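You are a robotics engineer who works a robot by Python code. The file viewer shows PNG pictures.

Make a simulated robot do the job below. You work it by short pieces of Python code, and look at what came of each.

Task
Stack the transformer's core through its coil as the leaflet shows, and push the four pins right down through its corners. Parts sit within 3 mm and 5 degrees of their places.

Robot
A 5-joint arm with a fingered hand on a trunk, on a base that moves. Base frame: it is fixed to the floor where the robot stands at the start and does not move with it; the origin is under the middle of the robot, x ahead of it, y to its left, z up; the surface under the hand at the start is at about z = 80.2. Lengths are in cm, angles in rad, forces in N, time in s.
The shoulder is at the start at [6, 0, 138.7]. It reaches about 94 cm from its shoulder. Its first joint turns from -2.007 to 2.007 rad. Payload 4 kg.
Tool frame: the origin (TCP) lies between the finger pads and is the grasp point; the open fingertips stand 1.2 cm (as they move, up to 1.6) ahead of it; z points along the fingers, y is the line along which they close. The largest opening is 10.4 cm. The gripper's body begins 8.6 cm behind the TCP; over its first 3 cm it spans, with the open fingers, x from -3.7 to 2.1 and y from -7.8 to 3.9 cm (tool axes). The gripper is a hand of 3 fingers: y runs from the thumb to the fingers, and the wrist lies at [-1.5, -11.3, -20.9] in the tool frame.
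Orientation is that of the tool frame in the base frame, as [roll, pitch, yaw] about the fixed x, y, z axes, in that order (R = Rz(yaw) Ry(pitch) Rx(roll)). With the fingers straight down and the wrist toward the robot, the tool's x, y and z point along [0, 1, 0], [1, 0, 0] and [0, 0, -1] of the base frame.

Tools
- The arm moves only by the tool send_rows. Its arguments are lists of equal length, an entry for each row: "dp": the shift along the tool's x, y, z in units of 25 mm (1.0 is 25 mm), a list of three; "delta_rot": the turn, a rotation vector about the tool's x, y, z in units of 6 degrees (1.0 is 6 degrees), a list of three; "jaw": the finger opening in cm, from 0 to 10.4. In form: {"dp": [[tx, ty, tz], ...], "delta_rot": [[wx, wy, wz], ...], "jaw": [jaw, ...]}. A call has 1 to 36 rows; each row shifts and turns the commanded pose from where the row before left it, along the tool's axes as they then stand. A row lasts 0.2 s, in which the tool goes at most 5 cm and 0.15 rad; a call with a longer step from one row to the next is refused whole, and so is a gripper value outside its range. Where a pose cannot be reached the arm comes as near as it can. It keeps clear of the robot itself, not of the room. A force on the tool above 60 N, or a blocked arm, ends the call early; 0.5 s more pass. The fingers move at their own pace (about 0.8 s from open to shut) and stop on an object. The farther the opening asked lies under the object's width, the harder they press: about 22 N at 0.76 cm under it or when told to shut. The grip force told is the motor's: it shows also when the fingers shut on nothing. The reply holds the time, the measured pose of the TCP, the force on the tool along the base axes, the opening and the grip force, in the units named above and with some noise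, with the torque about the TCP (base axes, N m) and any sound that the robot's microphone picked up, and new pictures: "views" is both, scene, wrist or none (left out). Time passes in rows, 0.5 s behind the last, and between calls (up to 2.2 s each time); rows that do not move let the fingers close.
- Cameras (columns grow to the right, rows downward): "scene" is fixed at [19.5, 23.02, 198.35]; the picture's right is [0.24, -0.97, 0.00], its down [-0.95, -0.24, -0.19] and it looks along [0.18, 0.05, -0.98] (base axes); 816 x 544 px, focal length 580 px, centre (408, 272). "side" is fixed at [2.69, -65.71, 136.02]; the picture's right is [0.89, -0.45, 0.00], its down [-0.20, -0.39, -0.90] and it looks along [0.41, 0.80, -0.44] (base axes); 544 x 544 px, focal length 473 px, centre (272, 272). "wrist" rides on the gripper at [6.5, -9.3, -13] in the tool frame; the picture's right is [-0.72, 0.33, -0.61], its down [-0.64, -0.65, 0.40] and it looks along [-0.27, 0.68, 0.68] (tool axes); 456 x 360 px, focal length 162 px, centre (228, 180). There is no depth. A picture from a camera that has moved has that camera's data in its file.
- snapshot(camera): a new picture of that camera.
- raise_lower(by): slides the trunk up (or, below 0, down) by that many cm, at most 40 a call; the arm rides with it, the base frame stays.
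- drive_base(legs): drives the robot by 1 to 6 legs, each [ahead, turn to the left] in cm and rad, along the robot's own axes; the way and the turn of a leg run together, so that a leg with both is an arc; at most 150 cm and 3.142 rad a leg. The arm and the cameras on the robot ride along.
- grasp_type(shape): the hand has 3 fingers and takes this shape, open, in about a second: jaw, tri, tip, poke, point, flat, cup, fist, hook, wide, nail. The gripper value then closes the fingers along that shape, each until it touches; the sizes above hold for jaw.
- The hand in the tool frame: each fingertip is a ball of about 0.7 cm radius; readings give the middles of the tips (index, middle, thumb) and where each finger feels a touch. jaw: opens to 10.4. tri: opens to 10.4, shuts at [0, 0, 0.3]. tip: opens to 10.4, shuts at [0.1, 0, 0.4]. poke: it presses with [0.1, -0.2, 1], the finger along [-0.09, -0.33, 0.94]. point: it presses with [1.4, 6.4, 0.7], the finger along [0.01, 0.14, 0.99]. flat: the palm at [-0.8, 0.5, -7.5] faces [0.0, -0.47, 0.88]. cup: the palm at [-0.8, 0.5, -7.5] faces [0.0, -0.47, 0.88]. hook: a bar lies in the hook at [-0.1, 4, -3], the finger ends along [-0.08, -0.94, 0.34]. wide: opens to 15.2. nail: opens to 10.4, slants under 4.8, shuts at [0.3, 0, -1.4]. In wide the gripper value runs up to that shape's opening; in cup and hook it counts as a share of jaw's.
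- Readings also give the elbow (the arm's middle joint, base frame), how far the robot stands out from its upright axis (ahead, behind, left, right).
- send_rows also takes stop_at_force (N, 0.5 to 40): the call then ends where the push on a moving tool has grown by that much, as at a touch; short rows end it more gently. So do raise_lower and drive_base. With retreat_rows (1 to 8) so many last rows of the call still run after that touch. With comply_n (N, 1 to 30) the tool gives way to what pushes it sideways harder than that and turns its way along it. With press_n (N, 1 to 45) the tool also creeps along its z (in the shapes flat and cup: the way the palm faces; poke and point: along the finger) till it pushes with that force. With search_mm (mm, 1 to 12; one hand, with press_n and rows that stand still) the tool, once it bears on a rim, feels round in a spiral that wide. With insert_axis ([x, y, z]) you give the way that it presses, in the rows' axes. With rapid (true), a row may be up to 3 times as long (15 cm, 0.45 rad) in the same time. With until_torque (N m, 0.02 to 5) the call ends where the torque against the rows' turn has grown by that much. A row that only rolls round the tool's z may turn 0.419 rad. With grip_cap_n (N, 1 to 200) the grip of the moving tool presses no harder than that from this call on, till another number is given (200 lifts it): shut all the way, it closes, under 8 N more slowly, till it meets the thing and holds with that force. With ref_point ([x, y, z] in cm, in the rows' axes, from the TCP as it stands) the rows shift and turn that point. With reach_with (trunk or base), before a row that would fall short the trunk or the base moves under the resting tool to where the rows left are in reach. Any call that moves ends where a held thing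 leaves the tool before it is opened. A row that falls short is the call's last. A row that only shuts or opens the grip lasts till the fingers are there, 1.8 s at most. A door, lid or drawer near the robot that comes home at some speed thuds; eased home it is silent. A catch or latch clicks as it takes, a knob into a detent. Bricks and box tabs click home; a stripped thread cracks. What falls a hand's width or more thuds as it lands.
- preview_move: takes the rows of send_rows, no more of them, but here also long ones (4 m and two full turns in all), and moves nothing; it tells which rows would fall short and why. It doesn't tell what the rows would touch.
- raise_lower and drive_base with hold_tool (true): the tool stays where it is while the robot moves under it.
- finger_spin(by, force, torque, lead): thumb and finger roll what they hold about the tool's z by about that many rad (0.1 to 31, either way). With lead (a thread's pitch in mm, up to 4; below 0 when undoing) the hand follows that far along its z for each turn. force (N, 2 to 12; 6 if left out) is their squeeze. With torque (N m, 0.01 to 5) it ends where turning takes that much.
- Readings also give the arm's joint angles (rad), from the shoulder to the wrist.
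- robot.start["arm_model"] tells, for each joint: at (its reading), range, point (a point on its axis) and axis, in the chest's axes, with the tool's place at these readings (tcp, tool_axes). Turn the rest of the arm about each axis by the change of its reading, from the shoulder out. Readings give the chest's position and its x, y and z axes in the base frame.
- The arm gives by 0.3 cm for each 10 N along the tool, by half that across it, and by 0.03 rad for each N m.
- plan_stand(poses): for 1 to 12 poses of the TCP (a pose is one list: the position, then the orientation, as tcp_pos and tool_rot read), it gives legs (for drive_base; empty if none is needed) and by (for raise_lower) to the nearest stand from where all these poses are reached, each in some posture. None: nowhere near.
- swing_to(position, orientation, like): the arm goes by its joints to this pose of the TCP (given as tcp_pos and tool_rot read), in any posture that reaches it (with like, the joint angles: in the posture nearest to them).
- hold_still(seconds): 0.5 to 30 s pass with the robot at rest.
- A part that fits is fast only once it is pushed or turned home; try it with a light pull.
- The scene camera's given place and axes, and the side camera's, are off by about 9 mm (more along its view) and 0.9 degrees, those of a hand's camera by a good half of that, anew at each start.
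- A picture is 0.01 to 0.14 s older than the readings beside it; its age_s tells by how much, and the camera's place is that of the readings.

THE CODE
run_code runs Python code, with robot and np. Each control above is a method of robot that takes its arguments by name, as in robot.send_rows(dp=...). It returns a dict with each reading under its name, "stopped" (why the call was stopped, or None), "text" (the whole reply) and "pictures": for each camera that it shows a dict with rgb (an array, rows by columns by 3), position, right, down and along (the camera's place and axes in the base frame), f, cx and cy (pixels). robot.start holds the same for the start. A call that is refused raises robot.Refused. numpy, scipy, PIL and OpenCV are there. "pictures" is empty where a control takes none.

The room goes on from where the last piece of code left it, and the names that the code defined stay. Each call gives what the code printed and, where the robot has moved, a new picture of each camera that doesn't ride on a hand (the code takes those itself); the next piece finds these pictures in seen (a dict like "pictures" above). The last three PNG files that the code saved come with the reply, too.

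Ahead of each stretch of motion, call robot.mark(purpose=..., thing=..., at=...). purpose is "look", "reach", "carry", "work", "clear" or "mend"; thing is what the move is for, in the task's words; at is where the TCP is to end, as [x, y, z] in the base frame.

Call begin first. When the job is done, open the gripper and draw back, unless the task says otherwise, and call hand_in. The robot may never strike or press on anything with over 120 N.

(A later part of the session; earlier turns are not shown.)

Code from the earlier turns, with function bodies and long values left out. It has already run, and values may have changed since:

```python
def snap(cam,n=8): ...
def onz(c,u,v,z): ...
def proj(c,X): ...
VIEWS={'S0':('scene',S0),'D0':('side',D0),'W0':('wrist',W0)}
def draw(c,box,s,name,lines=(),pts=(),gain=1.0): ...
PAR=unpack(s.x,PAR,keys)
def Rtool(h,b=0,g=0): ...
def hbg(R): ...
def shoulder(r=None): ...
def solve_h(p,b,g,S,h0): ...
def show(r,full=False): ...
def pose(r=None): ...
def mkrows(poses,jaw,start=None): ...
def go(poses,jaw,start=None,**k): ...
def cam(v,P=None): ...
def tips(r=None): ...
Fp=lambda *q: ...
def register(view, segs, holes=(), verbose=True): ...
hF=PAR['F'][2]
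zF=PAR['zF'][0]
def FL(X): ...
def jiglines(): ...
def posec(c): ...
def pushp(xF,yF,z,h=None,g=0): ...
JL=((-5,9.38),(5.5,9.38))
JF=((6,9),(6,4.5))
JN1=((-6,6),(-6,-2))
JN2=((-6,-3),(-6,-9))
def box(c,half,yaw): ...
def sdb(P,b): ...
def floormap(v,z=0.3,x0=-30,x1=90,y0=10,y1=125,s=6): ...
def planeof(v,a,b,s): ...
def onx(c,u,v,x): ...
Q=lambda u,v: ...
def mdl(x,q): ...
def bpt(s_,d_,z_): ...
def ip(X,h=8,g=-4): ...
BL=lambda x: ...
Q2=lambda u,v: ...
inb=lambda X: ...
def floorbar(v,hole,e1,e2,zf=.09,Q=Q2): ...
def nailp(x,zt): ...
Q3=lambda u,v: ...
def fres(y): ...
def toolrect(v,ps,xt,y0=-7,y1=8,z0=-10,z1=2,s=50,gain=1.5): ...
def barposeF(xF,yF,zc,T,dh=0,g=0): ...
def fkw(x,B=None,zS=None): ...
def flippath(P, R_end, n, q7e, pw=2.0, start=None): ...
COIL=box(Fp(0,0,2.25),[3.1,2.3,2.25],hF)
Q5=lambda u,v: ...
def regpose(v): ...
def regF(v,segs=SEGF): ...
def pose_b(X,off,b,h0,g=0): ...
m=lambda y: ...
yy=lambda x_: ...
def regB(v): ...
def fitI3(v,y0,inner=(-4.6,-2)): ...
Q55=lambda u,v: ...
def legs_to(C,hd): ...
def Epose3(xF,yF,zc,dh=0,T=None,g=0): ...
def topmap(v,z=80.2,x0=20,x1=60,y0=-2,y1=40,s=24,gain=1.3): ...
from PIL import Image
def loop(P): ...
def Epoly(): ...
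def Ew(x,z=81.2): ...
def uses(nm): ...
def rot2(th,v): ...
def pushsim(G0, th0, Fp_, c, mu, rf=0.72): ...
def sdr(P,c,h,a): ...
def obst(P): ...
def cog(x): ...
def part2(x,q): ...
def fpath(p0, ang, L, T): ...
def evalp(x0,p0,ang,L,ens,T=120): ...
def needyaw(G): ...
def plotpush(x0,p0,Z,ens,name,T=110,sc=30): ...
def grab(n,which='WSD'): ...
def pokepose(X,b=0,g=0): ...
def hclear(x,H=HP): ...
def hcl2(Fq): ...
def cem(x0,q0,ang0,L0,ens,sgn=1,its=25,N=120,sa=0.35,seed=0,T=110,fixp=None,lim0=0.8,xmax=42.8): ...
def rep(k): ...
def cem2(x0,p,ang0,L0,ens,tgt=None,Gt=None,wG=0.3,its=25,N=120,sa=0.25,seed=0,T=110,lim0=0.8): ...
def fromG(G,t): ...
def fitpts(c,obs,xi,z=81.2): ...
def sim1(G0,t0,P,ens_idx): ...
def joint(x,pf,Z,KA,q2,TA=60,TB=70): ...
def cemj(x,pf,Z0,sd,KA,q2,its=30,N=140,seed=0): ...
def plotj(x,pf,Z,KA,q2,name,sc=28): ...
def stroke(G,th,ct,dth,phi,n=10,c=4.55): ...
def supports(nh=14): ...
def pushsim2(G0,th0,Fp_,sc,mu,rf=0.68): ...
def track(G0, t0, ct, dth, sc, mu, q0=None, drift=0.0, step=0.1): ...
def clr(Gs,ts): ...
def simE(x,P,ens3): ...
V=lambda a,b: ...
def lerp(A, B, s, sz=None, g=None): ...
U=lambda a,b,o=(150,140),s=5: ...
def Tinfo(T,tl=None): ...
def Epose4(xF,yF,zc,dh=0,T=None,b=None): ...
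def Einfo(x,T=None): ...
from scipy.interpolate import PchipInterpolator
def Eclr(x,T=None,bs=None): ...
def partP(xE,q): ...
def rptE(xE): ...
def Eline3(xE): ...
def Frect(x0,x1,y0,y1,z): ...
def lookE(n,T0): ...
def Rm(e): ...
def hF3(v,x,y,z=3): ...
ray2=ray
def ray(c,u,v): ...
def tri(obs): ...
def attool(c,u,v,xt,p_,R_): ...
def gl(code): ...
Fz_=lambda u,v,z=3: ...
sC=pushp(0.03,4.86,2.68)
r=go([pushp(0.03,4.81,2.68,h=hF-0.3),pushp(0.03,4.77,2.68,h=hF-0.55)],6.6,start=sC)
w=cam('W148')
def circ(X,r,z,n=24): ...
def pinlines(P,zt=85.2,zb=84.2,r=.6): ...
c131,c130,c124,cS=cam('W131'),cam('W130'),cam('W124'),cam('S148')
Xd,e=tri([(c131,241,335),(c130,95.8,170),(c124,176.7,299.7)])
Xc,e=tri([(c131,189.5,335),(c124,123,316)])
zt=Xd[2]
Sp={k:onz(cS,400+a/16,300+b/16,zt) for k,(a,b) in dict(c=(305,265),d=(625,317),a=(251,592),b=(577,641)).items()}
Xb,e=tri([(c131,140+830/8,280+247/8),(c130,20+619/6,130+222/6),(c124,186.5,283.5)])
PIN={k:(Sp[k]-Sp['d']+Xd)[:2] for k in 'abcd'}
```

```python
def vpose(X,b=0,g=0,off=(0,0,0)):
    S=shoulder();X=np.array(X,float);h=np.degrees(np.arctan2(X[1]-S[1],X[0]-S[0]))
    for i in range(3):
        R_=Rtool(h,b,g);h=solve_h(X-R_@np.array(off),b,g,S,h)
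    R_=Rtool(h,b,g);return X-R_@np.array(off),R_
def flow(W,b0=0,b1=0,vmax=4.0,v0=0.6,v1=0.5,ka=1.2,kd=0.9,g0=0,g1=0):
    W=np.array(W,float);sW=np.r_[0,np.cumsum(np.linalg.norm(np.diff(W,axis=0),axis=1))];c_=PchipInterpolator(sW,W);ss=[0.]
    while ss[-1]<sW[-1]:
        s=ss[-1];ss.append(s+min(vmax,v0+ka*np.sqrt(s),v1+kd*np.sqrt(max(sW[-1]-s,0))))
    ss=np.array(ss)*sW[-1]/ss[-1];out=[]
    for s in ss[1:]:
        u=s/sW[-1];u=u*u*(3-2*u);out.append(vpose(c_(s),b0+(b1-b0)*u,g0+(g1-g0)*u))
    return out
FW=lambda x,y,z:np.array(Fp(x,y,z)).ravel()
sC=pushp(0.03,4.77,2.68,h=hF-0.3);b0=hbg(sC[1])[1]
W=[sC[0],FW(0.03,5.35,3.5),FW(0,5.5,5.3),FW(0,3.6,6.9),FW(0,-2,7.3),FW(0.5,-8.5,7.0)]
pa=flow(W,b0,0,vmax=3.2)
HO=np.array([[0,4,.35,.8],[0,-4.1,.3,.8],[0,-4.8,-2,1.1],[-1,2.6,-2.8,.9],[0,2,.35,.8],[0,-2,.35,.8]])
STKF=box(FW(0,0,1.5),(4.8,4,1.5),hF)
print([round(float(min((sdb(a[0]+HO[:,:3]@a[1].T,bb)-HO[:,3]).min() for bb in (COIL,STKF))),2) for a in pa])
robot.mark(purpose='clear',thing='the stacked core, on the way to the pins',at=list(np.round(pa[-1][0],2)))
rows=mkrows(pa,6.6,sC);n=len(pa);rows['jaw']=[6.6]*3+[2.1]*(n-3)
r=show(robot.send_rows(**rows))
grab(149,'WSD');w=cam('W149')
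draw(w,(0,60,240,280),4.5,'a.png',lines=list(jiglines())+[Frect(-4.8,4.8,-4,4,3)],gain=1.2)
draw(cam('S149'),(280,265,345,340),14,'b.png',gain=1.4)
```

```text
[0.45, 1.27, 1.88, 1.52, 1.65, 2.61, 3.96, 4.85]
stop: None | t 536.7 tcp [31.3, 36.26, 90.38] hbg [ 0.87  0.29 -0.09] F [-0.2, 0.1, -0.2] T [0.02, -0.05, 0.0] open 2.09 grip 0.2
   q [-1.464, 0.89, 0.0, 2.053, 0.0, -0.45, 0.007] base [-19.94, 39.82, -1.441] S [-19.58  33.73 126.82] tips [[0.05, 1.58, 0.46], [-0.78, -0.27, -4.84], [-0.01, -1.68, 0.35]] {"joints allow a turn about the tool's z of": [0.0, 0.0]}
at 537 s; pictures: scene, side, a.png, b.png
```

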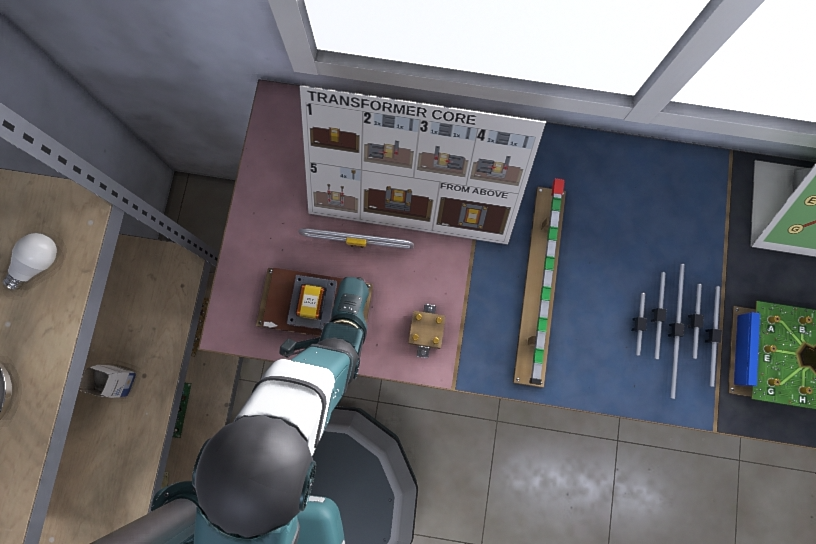

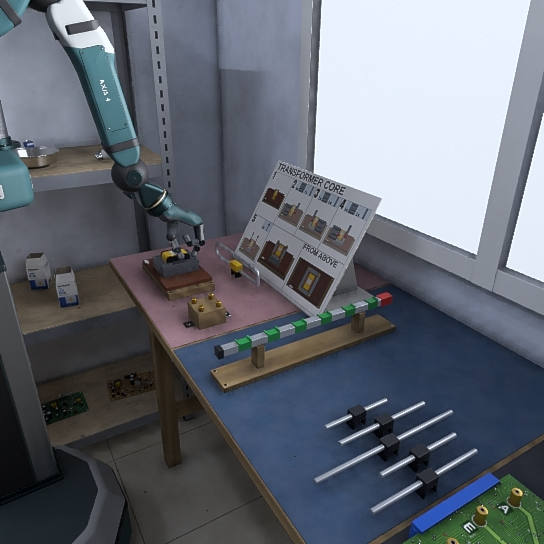

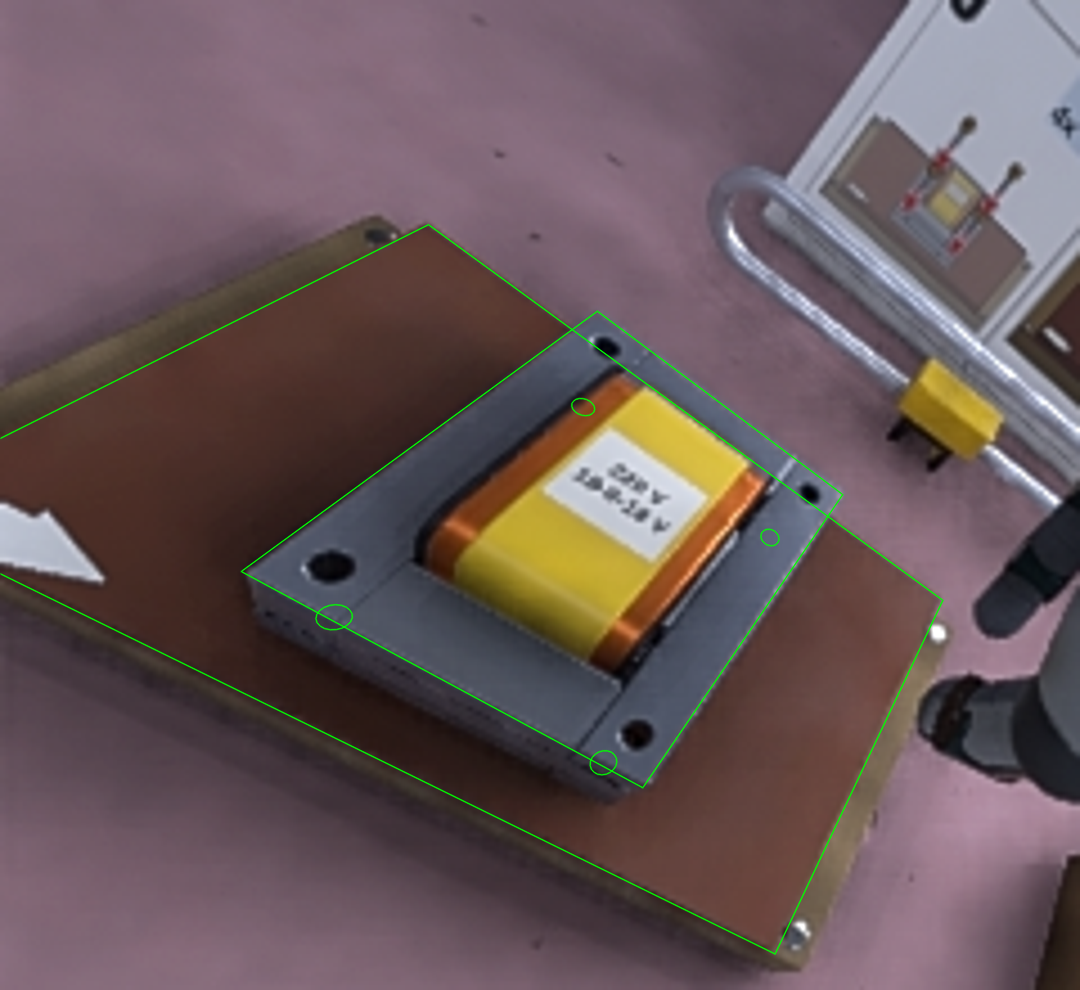

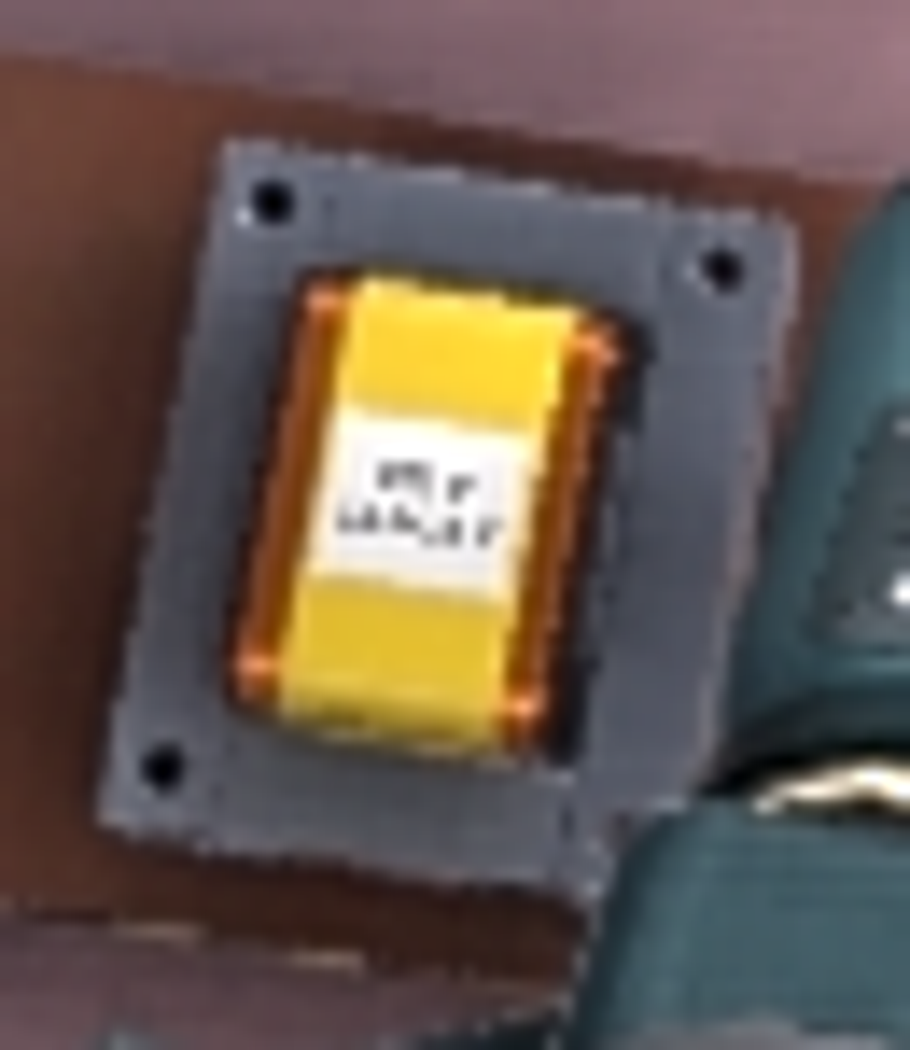

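```python
HOL=[(-4,3.2),(4,3.2),(-4,-3.2),(4,-3.2)]
for h_ in HOL: print(hF3('W149',*h_)[1],hF3('S149',*h_)[1] if h_!=(-4,-3.2) else '')
register('W149',[JL,JF,JN1,JN2,((-5,-9.38),(5,-9.38)),((6,-9),(6,-6))])
for h_ in HOL: print(hF3('W149',*h_)[1])
w=cam('W149')
draw(w,(40,120,200,250),7,'a.png',lines=[circ(FW(*h_,3),.33,zF+3) for h_ in HOL]+[Frect(-4.8,4.8,-4,4,3)],gain=1.7)
```

```text
[-3.99  3.14  2.99] [-4.01  3.14  2.99]
[4.02 3.16 2.99] [4.   3.16 2.99]
[-3.91 -3.27  2.99] 
[ 4.1  -3.21  2.99] [ 4.06 -3.22  2.99]
fit [-0.029, -0.535, -0.038, -1.314, 0.215, -0.32] +- [0.06 0.09 0.04 0.18 0.15 0.12]
 seg res [-0.15, 0.11, -0.25, 0.24, 0.03, 0.08] 
[-3.87  3.23  2.99]
[4.08 3.12 2.99]
[-3.84 -3.22  2.99]
[ 4.14 -3.24  2.99]
at 537 s; pictures: a.png
```

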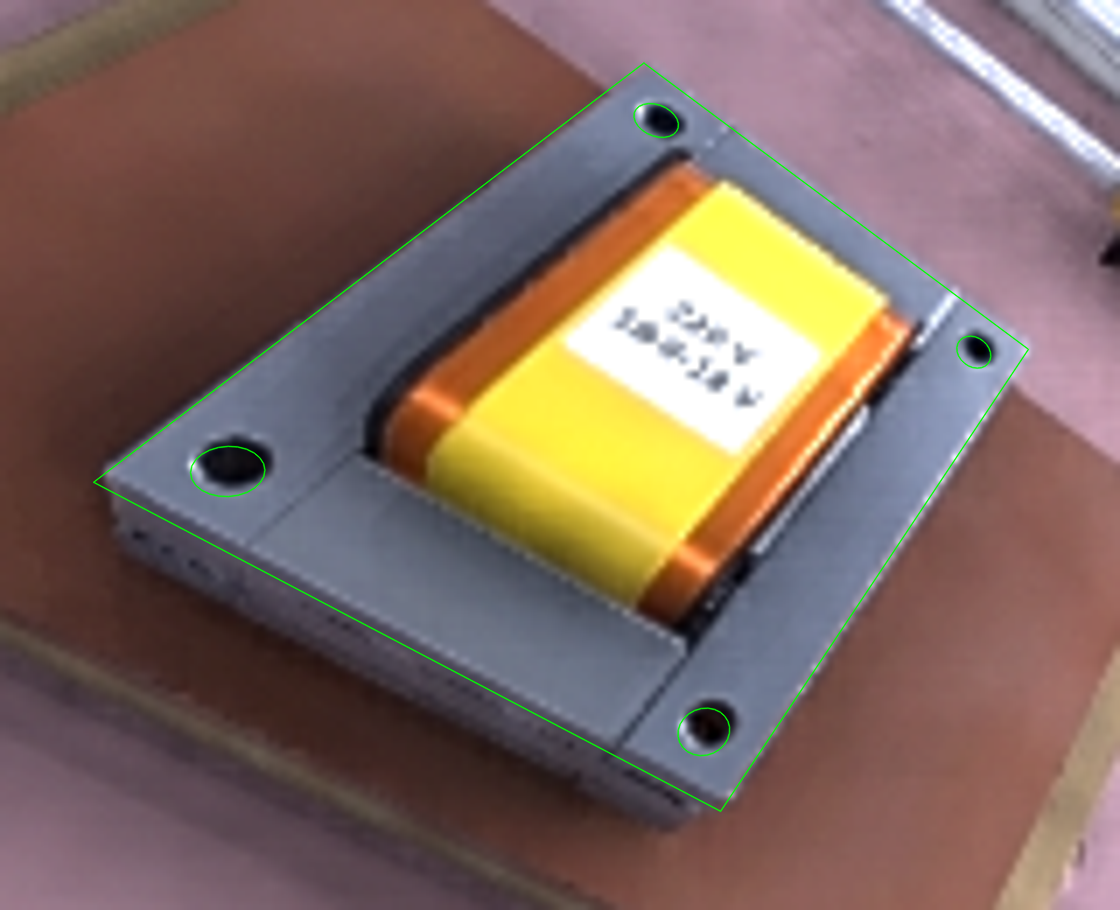

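```python
PAR.pop('nW149',None)
PIN={'a':np.array([28.33,23.52]),'b':np.array([28.65,19.55]),'c':np.array([32.32,23.8]),'d':np.array([32.62,19.83])}
MID=np.array([0.02,-0.06,0.0])
p,R=pose()
hv=vpose([*PIN['c'],86.75],off=MID)
pa=flow([p,[31.9,29.5,89.5],hv[0]+[-0.05,1.2,1.1],hv[0]],vmax=3.5,v0=0.9);pa[-1]=hv
robot.mark(purpose='reach',thing='first pin',at=[32.32,23.8,85.45])
r=go(pa,2.1)
grab(150,'W');w=cam('W150')
draw(w,(150,150,290,290),7,'a.png',lines=pinlines(PIN,85.22,84.2,.59),pts=list(tips(r)[[0,2]]),gain=1.3)
```

```text
stop: None | t 538.6 tcp [32.03, 23.65, 86.84] hbg [-12.36  -0.06  -0.15] F [0.8, 1.1, -0.4] T [-0.03, 0.01, 0.0] open 2.09 grip 0.1
   q [-1.225, 1.009, 0.0, 1.939, 0.0, -0.454, -0.002] base [-19.94, 39.82, -1.443] S [-19.59  33.73 126.82] tips [[-0.04, 1.71, 0.41], [-0.88, -0.32, -4.73], [-0.04, -1.94, 0.32]] {"joints allow a turn about the tool's z of": [0.0, 0.0]}
   err pos [-0.34 -0.12  0.09] rot(deg) [-0.09 -0.13  0.12] con 0.0032
at 539 s; pictures: scene, side, a.png
```

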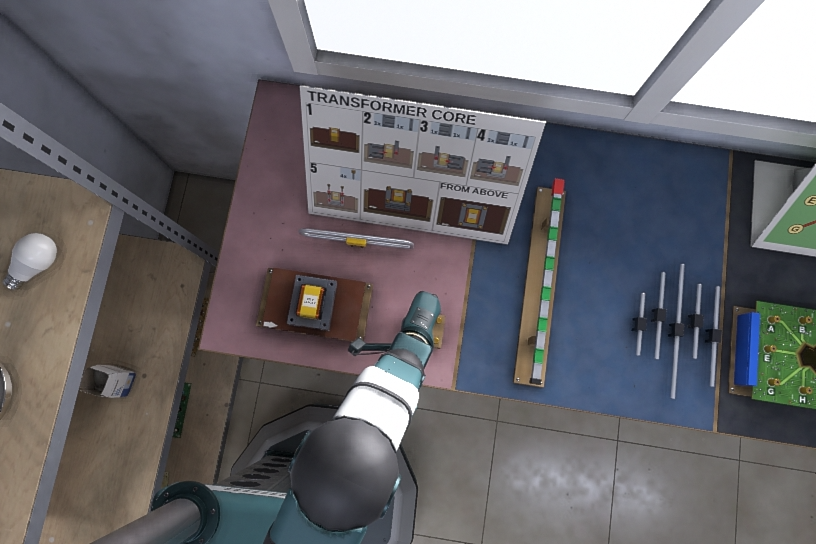

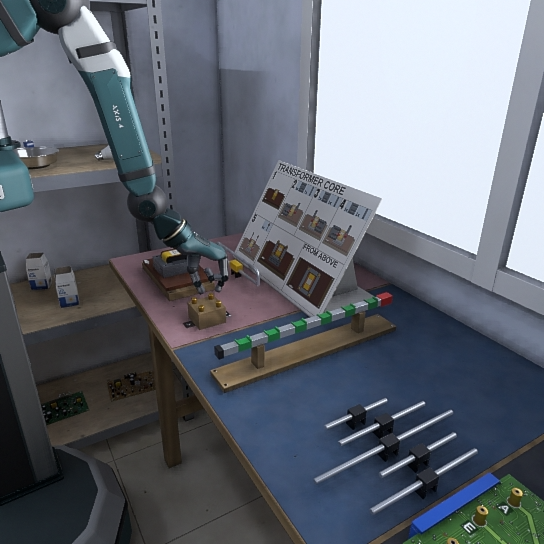

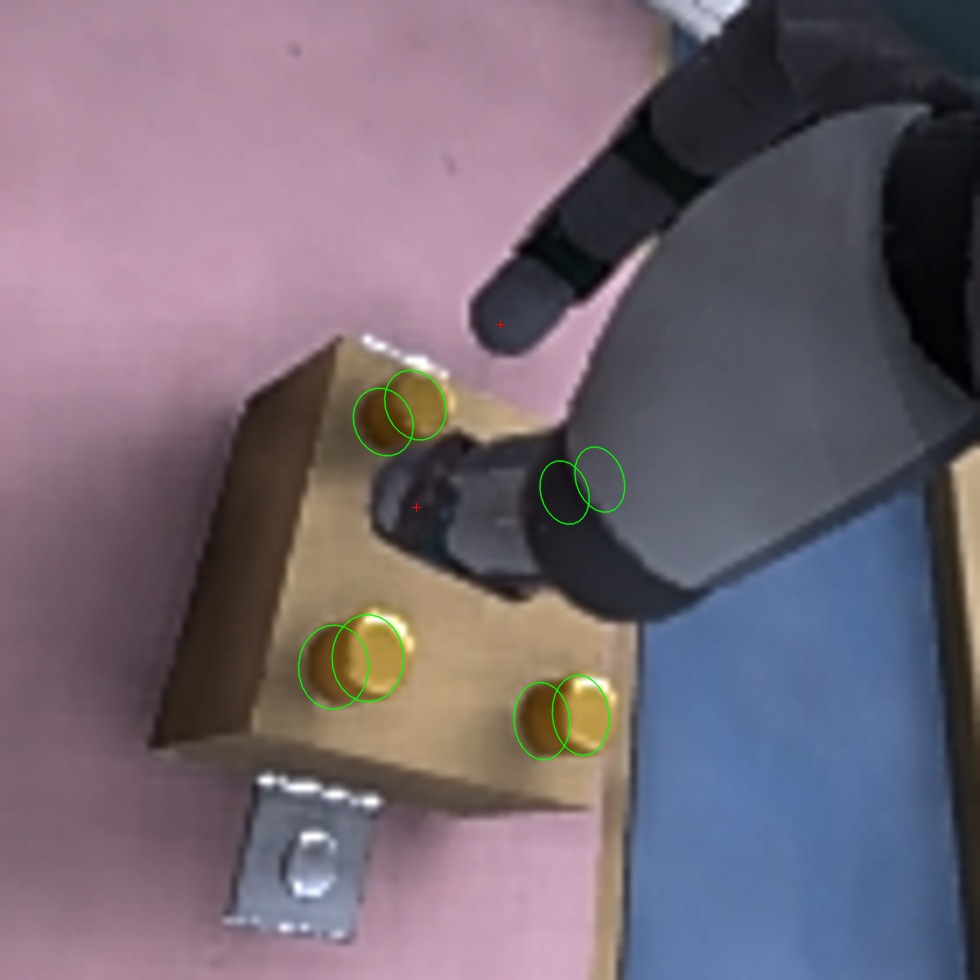

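```python
from scipy.optimize import minimize
from scipy.spatial import ConvexHull
def projn(c,X):
    D=np.atleast_2d(X)-np.array(c['position']);z=D@np.array(c['along'])
    return np.c_[c['cx']+c['f']*(D@np.array(c['right']))/z,c['cy']+c['f']*(D@np.array(c['down']))/z]
print(projn(w,[30,22,85]),proj(w,np.array([30,22,85.])))
def sdpoly(Pp,U_,V_):
    H=Pp[ConvexHull(Pp).vertices];E_=np.roll(H,-1,0)-H;Nn=np.c_[E_[:,1],-E_[:,0]];Nn/=np.linalg.norm(Nn,axis=1)[:,None]
    return ((U_[...,None]-H[:,0])*Nn[:,0]+(V_[...,None]-H[:,1])*Nn[:,1]).max(-1)
def gold(c):
    im=np.asarray(c['rgb'],float);return (im[...,0]-im[...,2])/(im[...,0]+8)
def headpts(X,zt=85.2,h=1.0,r=.6):
    return np.vstack([circ(X,r,zt-h,16)[:-1],circ(X,r,zt-.12,16)[:-1],circ(X,r-.12,zt,16)[:-1]])
def pinfit(c,X,zt=85.2,off=0.5):
    g=gold(c);u0=projn(c,[X[0],X[1],zt-.5])[0];R_=14
    us=np.arange(int(u0[0])-R_,int(u0[0])+R_+1);vs=np.arange(int(u0[1])-R_,int(u0[1])+R_+1);U_,V_=np.meshgrid(us,vs);G_=g[V_,U_]
    sd=sdpoly(projn(c,headpts(X,zt)),U_+off,V_+off);lo=np.median(G_[(sd>2)&(sd<4)]);hi=np.median(G_[sd<-1.5]);Gn=np.clip((G_-lo)/(hi-lo),0,1)
    def f(x):
        sd=sdpoly(projn(c,headpts(x,zt)),U_+off,V_+off);return (((np.clip(0.5-sd/1.3,0,1)-Gn))**2)[np.abs(sd)<30].sum()
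    s=minimize(f,np.array(X,float),method='Nelder-Mead',options=dict(xatol=2e-3,fatol=1e-3,initial_simplex=np.array(X)+np.array([[0,0],[.1,0],[0,.1]])))
    return s.x,round(lo,2),round(hi,2)
for k in 'abc':
    o=pinfit(w,PIN[k]);print(k,o,o[0]-PIN[k])
Image.fromarray((np.clip(gold(w),0,1)*255).astype(np.uint8)[150:290,150:290]).resize((700,700),Image.NEAREST).save('b.png')
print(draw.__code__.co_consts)
```

```text
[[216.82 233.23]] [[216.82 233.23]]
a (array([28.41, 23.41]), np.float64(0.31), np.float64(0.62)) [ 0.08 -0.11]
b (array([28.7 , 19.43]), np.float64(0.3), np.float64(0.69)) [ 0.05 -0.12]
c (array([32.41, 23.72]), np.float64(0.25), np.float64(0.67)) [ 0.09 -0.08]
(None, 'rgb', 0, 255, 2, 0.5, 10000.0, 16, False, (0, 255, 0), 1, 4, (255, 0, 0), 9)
at 539 s; pictures: b.png
```

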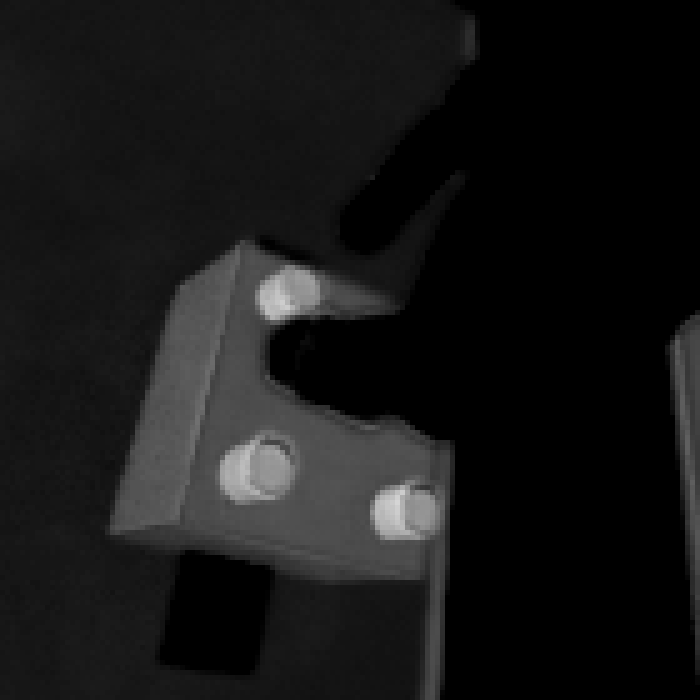

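```python
X_=np.array([30,22,85.]);draw(w,(200,220,230,250),20,'t.png',pts=[X_])
im=np.array(Image.open('t.png').convert('RGB')).astype(int);m_=(im[...,0]>240)&(im[...,1]<20)
print(np.argwhere(m_).mean(0)[::-1]/20+[200,220],projn(w,X_))
import os;os.remove('t.png')
ps=posec(VIEWS['W150'][1]);print(ps[0],hbg(ps[1]))
dd=[]
for k in 'abc':
    o=pinfit(w,PIN[k],off=0);dd.append(o[0]-PIN[k]);print(k,o[0]-PIN[k],ps[1].T@(np.r_[o[0],85.2]-ps[0]))
```

```text
[216.8 233.2] [[216.82 233.23]]
[32.19 23.6  86.86] [-12.5   -0.02  -0.2 ]
a [ 0.11 -0.04] [-0.93 -3.64  1.65]
b [ 0.08 -0.04] [-4.74 -2.49  1.65]
c [ 0.12 -0.  ] [0.25 0.2  1.66]
at 539 s; pictures: none, as the robot has not moved
```

```python
MID=np.array([0.02,-0.05,0.0])
Xc=pinfit(w,PIN['c'])[0]
s1=(ps[0]-np.array([0,0,0.04]),ps[1])
pa=[vpose([*(Xc*u+(1-u)*(ps[0]+ps[1]@MID)[:2]),z],off=MID) for u,z in ((0.6,86.55),(1,86.15),(1,85.75),(1,85.5),(1,85.42))]
r=go(pa,2.1,start=s1)
grab(151,'W');w=cam('W151')
draw(w,(170,170,270,270),9,'a.png',lines=pinlines(PIN,85.22,84.2,.59),pts=list(tips(r)[[0,2]]),gain=1.3)
ps=posec(VIEWS['W151'][1])
for k in 'ab':
    o=pinfit(w,PIN[k]);print(k,o[0]-PIN[k],ps[1].T@(np.r_[o[0]+PIN['c']-PIN[k],85.2]-ps[0]))
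```

```text
stop: None | t 539.8 tcp [32.46, 23.61, 85.42] hbg [-12.25  -0.06  -0.21] F [0.0, -0.5, 0.5] T [0.01, 0.01, -0.02] open 2.09 grip 0.0
   q [-1.227, 1.051, 0.0, 1.906, 0.0, -0.463, -0.002] base [-19.94, 39.82, -1.443] S [-19.58  33.72 126.82] tips [[-0.04, 1.71, 0.41], [-0.88, -0.32, -4.73], [-0.04, -1.94, 0.32]] {"joints allow a turn about the tool's z of": [0.0, 0.0]}
   err pos [ 0.01 -0.08  0.  ] rot(deg) [-0.1  -0.19  0.29] con 0.0038
a [ 0.04 -0.07] [ 0.06 -0.16  0.22]
b [ 0.01 -0.07] [ 0.05 -0.19  0.22]
at 540 s; pictures: scene, side, a.png
```

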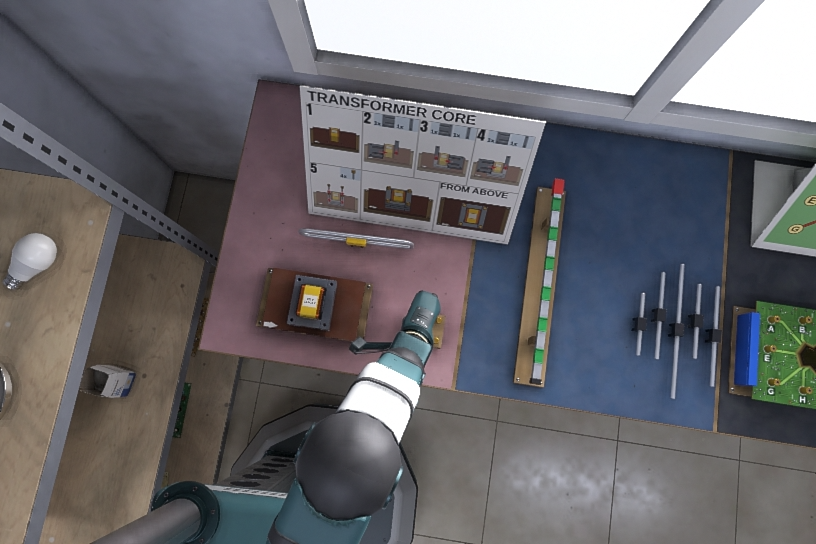

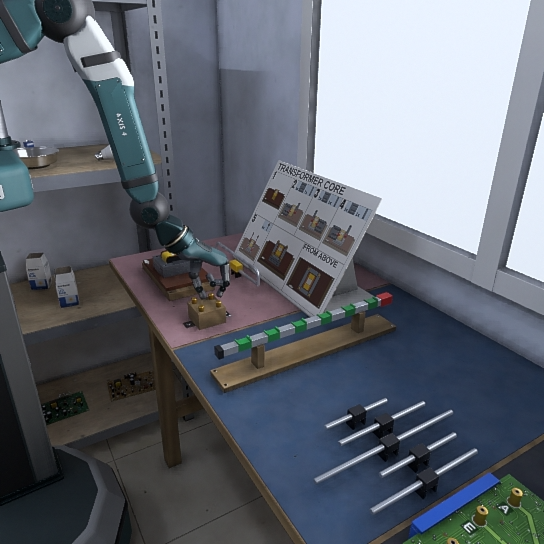

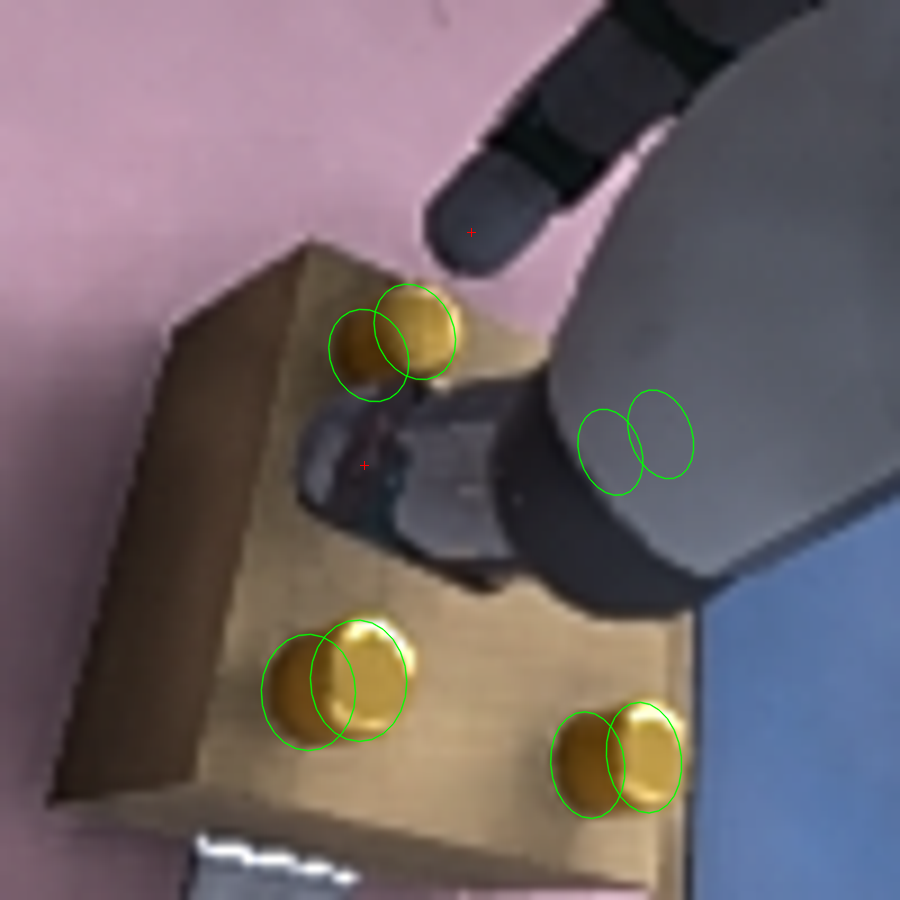

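```python
r=show(robot.send_rows(dp=[[0,0,0]],delta_rot=[[0,0,0]],jaw=[0.0],grip_cap_n=6))
grab(152,'W');w=cam('W152')
draw(w,(170,170,270,270),9,'a.png',pts=list(tips(r)[[0,2]]),gain=1.3)
```

```text
stop: None | t 540.9 tcp [32.46, 23.61, 85.41] hbg [-12.25  -0.06  -0.21] F [-0.3, 0.4, 0.0] T [-0.02, 0.0, 0.0] open 0.78 grip 5.7
   q [-1.227, 1.051, 0.0, 1.906, 0.0, -0.463, -0.002] base [-19.94, 39.82, -1.443] S [-19.58  33.72 126.82] tips [[0.1, 1.0, 0.43], [-0.78, -0.2, -4.85], [0.05, -1.11, 0.27]] {'mean force': [-0.1, 0.08, 0.21], 'touch': [[0.1, 0.56, 0.39], None, [0.04, -0.66, 0.29]], "joints allow a turn about the tool's z of": [0.0, 0.0]}
at 541 s; pictures: scene, side, a.png
```

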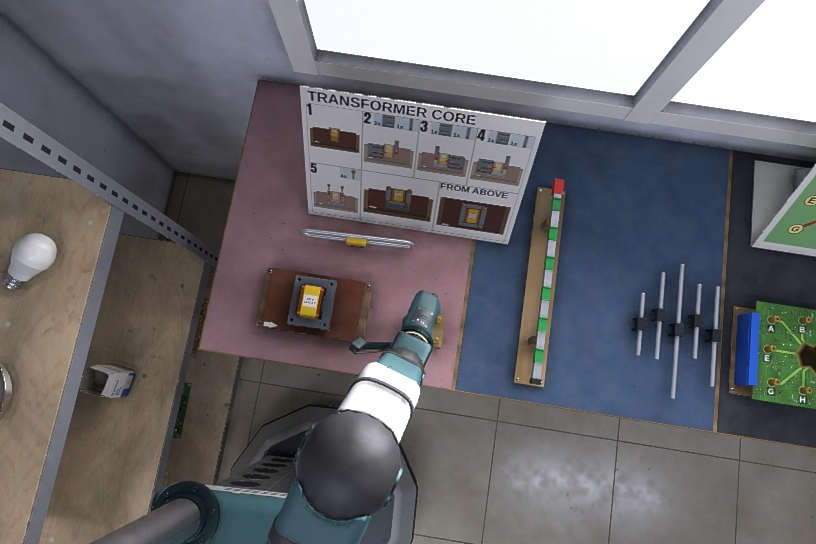

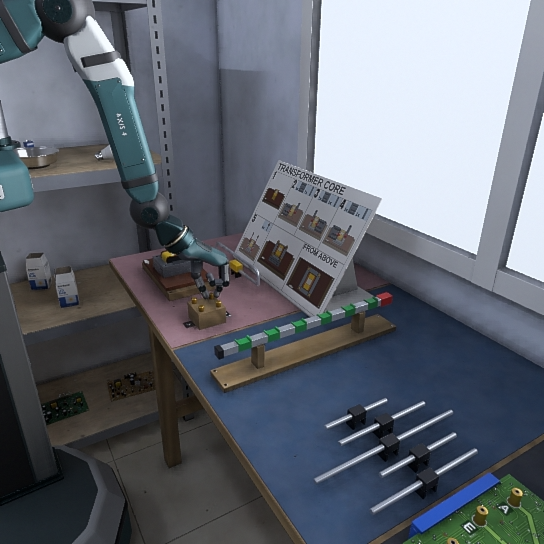

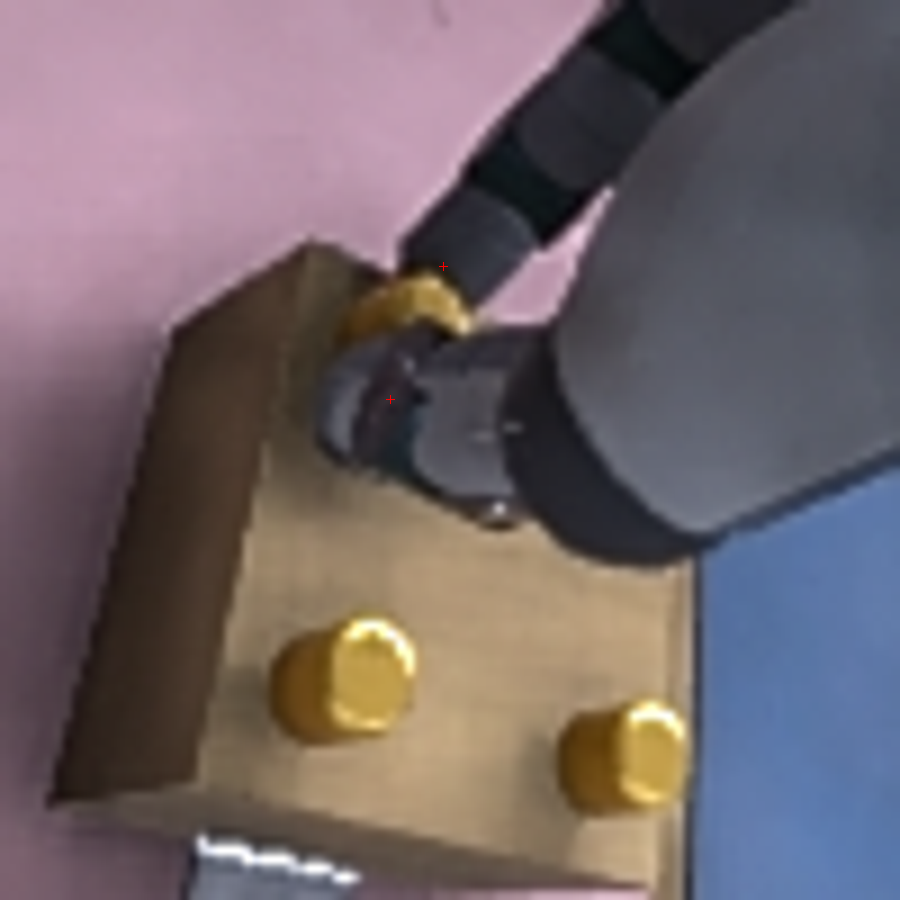

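```python
p,R=pose(r)
robot.mark(purpose='carry',thing='first pin: to the far left corner hole',at=list(np.round(FW(4,3.2,5.3),2)))
pa=[(p+np.array([0,0,z]),R) for z in (0.3,0.8,1.5,2.3,3.1,3.9,4.6,5.0)]
r=go(pa,0.0)
grab(153,'WD');w=cam('W153');d=cam('D153')
draw(w,(150,170,260,270),9,'a.png',pts=list(tips(r)[[0,2]]),gain=1.3)
draw(d,(185,255,245,320),14,'b.png',gain=1.4)
```

```text
stop: None | t 542.9 tcp [32.44, 23.63, 90.44] hbg [-12.36  -0.11   0.26] F [1.0, -0.2, 0.0] T [-0.02, -0.01, 0.0] open 0.59 grip 5.6
   q [-1.227, 0.908, 0.0, 1.976, 0.0, -0.386, -0.003] base [-19.94, 39.82, -1.443] S [-19.58  33.72 126.82] tips [[0.14, 1.17, 0.38], [-0.76, -0.25, -5.86], [0.03, -1.03, 0.31]] {'touch': [[-0.04, 0.53, 0.43], None, [0.0, -0.62, 0.31]], "joints allow a turn about the tool's z of": [0.0, 0.0]}
   err pos [-0.02  0.02  0.03] rot(deg) [ 0.04  0.47 -0.12] con 0.0009
at 543 s; pictures: scene, side, a.png, b.png
```

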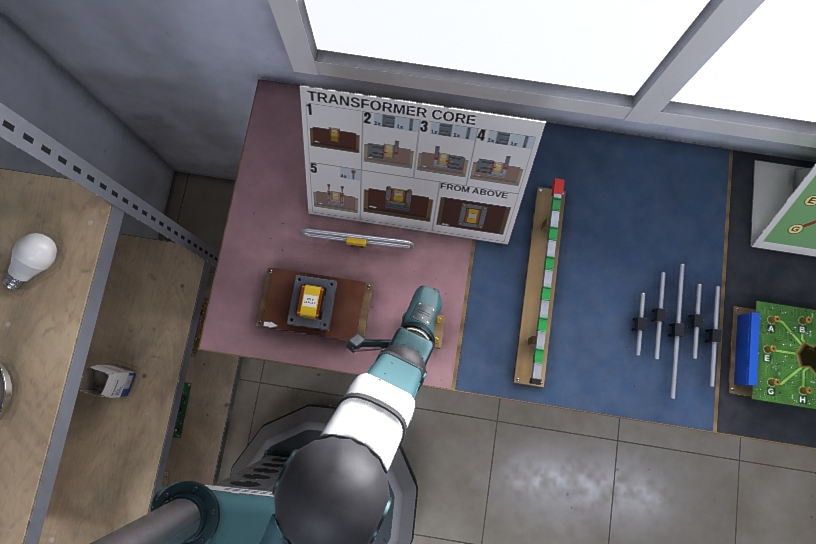

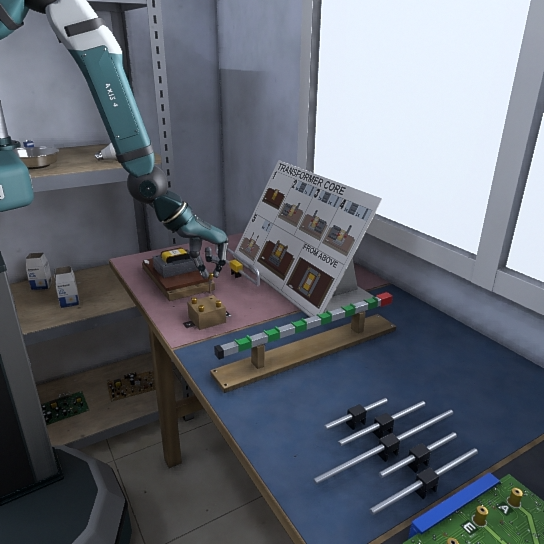

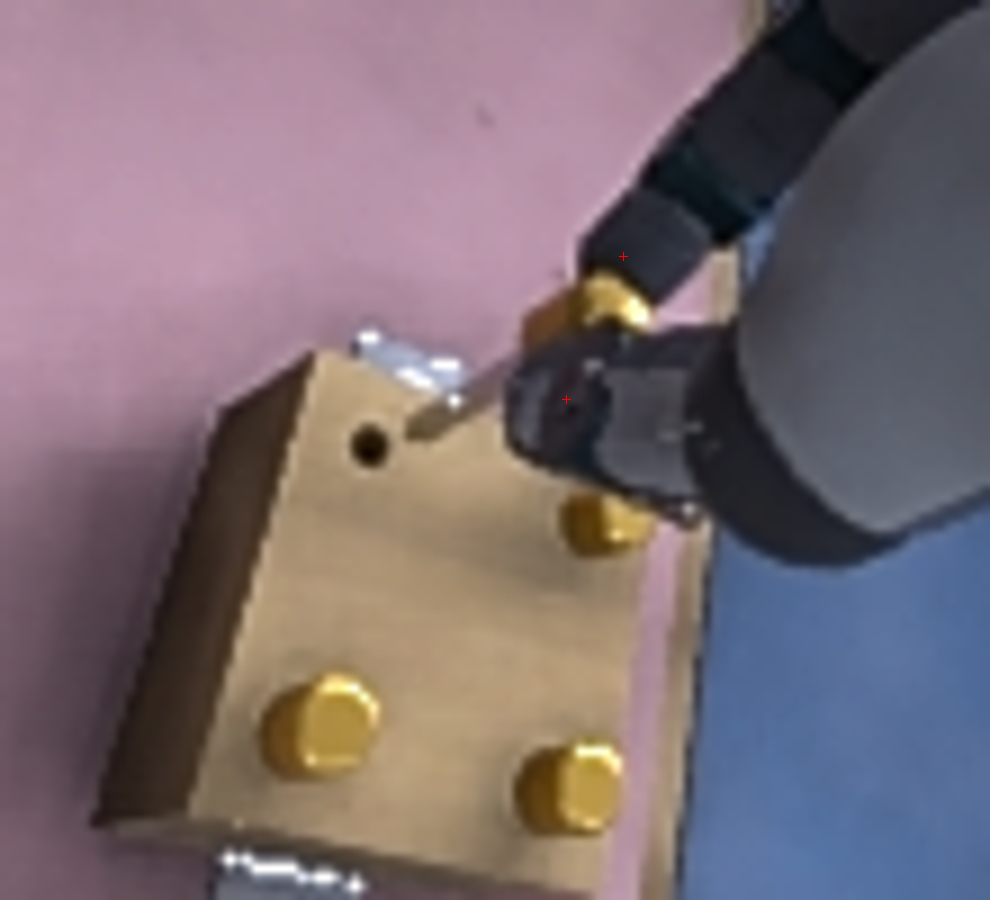

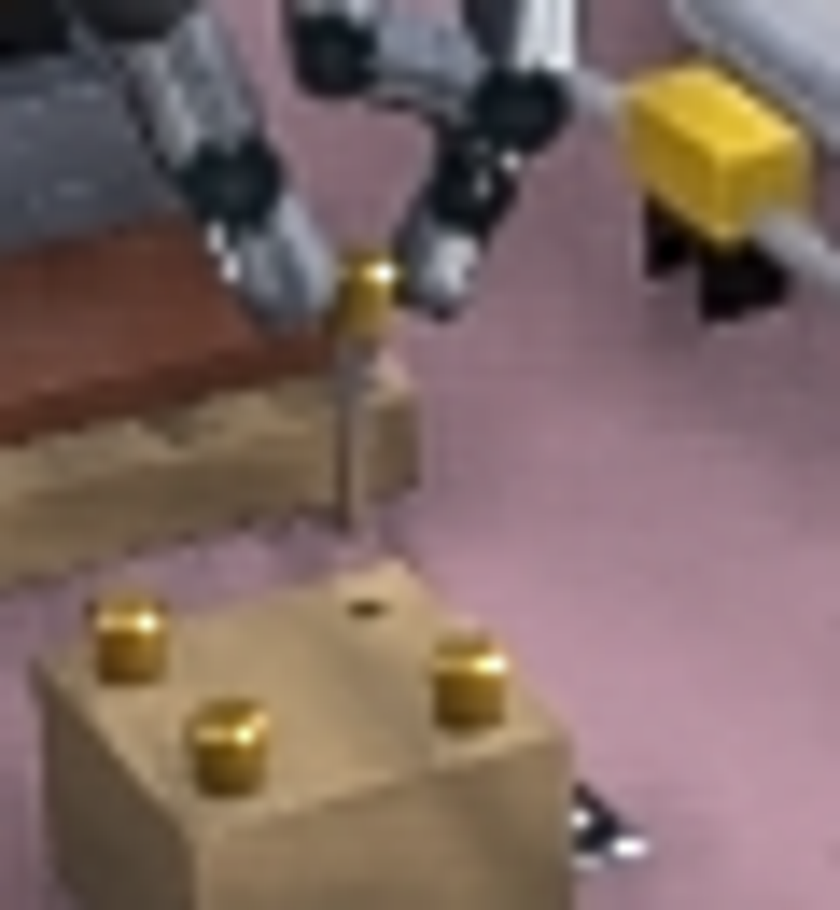

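```python
Hh=onz(w,150+370/9,170+445/9,84.2);print('hole',Hh)
du=np.array([185+365/14,255+608/14])-projn(d,Hh)[0];print(du)
ps=posec(VIEWS['W153'][1])
Xt,e=tri([(w,150+404/9,170+438/9),(d,185+354/14-du[0],255+542/14-du[1])]);print(Xt,e,ps[1].T@(Xt-ps[0]))
Xh,e=tri([(w,150+612/9,170+308/9),(d,185+370/14-du[0],255+268/14-du[1])]);print(Xh,e,ps[1].T@(Xh-ps[0]))
for zt_ in (4.8,5.0,5.2,5.4):
    o,a=ray2(w,150+404/9,170+438/9);o=ps[1].T@(o-ps[0]);a=ps[1].T@a;print(o+a*(zt_-o[2])/a[2])
VIEWS['D153b']=('side',snap('side',24));VIEWS['W153b']=('wrist',snap('wrist',24))
draw(cam('D153b'),(198,268,224,304),28,'b.png',gain=1.5)
draw(cam('W153b'),(185,195,230,230),22,'a.png',gain=1.5)
```

```text
hole [32.39 23.72 84.2 ]
[-0.38  0.3 ]
[32.23 23.73 85.42] [0.037, 0.037] [ 0.06 -0.31  5.03]
[32.74 23.62 90.25] [0.003, 0.003] [0.05 0.2  0.2 ]
[ 0.13 -0.47  4.8 ]
[ 0.07 -0.37  5.  ]
[ 0.   -0.27  5.2 ]
[-0.06 -0.17  5.4 ]
at 543 s; pictures: b.png, a.png
```

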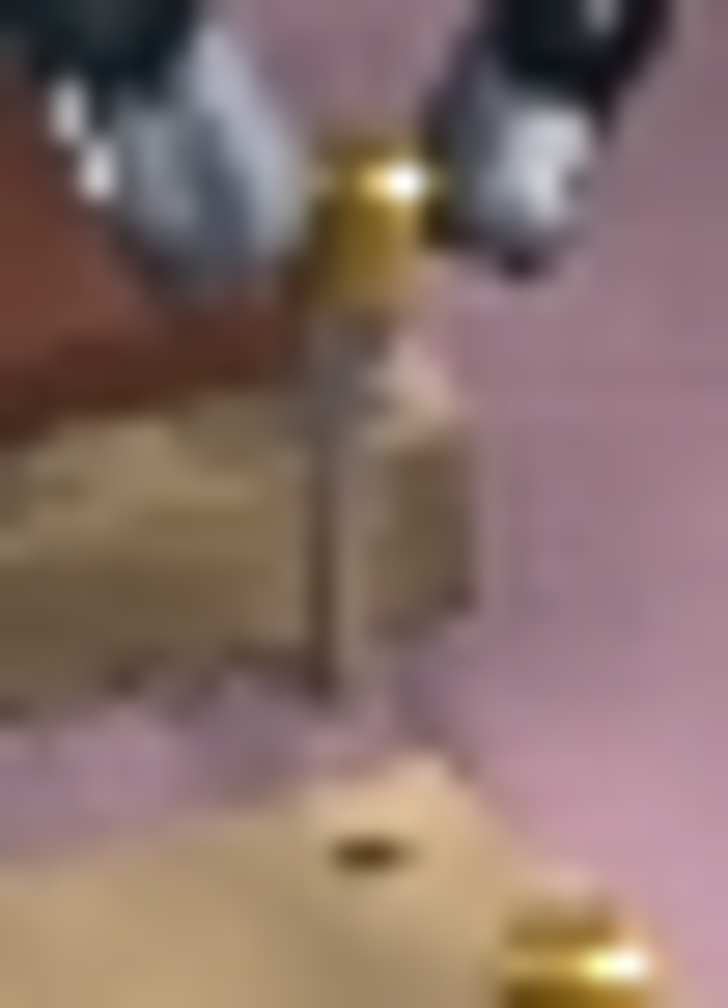

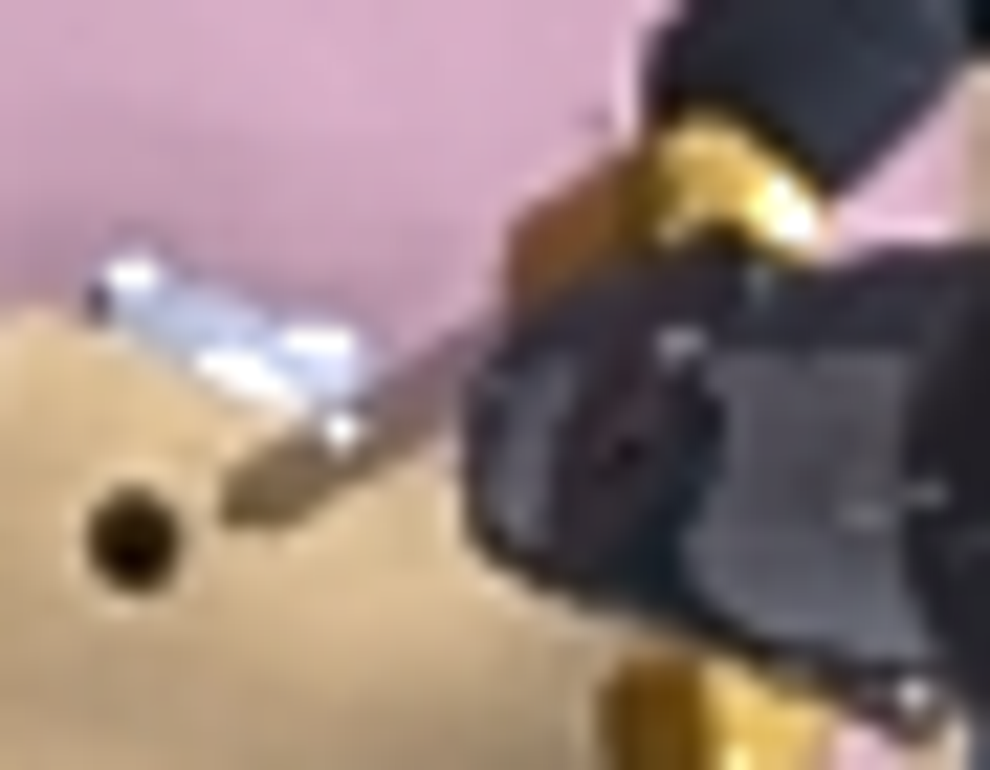

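```python
TP=np.array([0.06,-0.33,5.05]);GPN=-5.0
HOLE={'FL':(4.01,3.16),'NL':(-4.0,3.14),'FR':(4.08,-3.21),'NR':(-3.93,-3.26)}
def pinpose(X,g=None,TP_=None,b=0): return vpose(X,b,GPN if g is None else g,off=TP if TP_ is None else TP_)
p,R=pose();hv=pinpose(FW(*HOLE['FL'],3.5))
W=[p,p+[0.3,2.5,1.3],[33.8,33,93.0],hv[0]+[0.7,-6,1.4],hv[0]+[0.15,-1.2,0.7],hv[0]]
pa=flow(W,vmax=3.6,v0=0.7,v1=0.35,kd=0.8,g0=0,g1=GPN);pa[-1]=hv
print([np.array(FL(a[0]+a[1]@TP)).ravel().round(1).tolist() for a in pa])
r=go(pa,0.0)
VIEWS['W154']=('wrist',snap('wrist',16));VIEWS['D154']=('side',snap('side',16));w=cam('W154');d=cam('D154');ps=posec(VIEWS['W154'][1])
draw(w,(170,190,230,240),17,'a.png',pts=[ps[0]+ps[1]@TP,FW(*HOLE['FL'],3)],gain=1.4)
draw(d,(160,220,205,275),18,'b.png',pts=[ps[0]+ps[1]@TP,FW(*HOLE['FL'],3)],gain=1.5)
```

```text
[[0.4, -20.3, 2.6], [0.7, -18.9, 3.3], [1.3, -16.5, 4.0], [2.1, -13.3, 4.6], [2.9, -9.9, 4.8], [3.6, -6.7, 4.9], [4.1, -3.8, 4.9], [4.3, -1.4, 4.8], [4.1, 0.7, 4.5], [4.1, 2.2, 4.1], [4.0, 3.2, 3.5]]
stop: None | t 545.5 tcp [34.25, 48.02, 91.53] hbg [13.29  0.11 -4.79] F [-0.2, 0.0, -0.3] T [0.02, 0.03, 0.01] open 0.58 grip 6.2
   q [-1.679, 0.92, 0.0, 1.944, 0.0, -0.452, 0.007] base [-19.94, 39.82, -1.443] S [-19.58  33.74 126.82] tips [[0.14, 1.17, 0.38], [-0.76, -0.25, -5.86], [0.03, -1.03, 0.31]] {'touch': [[-0.07, 0.56, 0.42], None, [-0.03, -0.59, 0.33]], "joints allow a turn about the tool's z of": [0.0, 0.0]}
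   err pos [ 0.29  0.05 -0.23] rot(deg) [ 0.06  0.23 -0.04] con 0.002
at 546 s; pictures: scene, side, a.png, b.png
```

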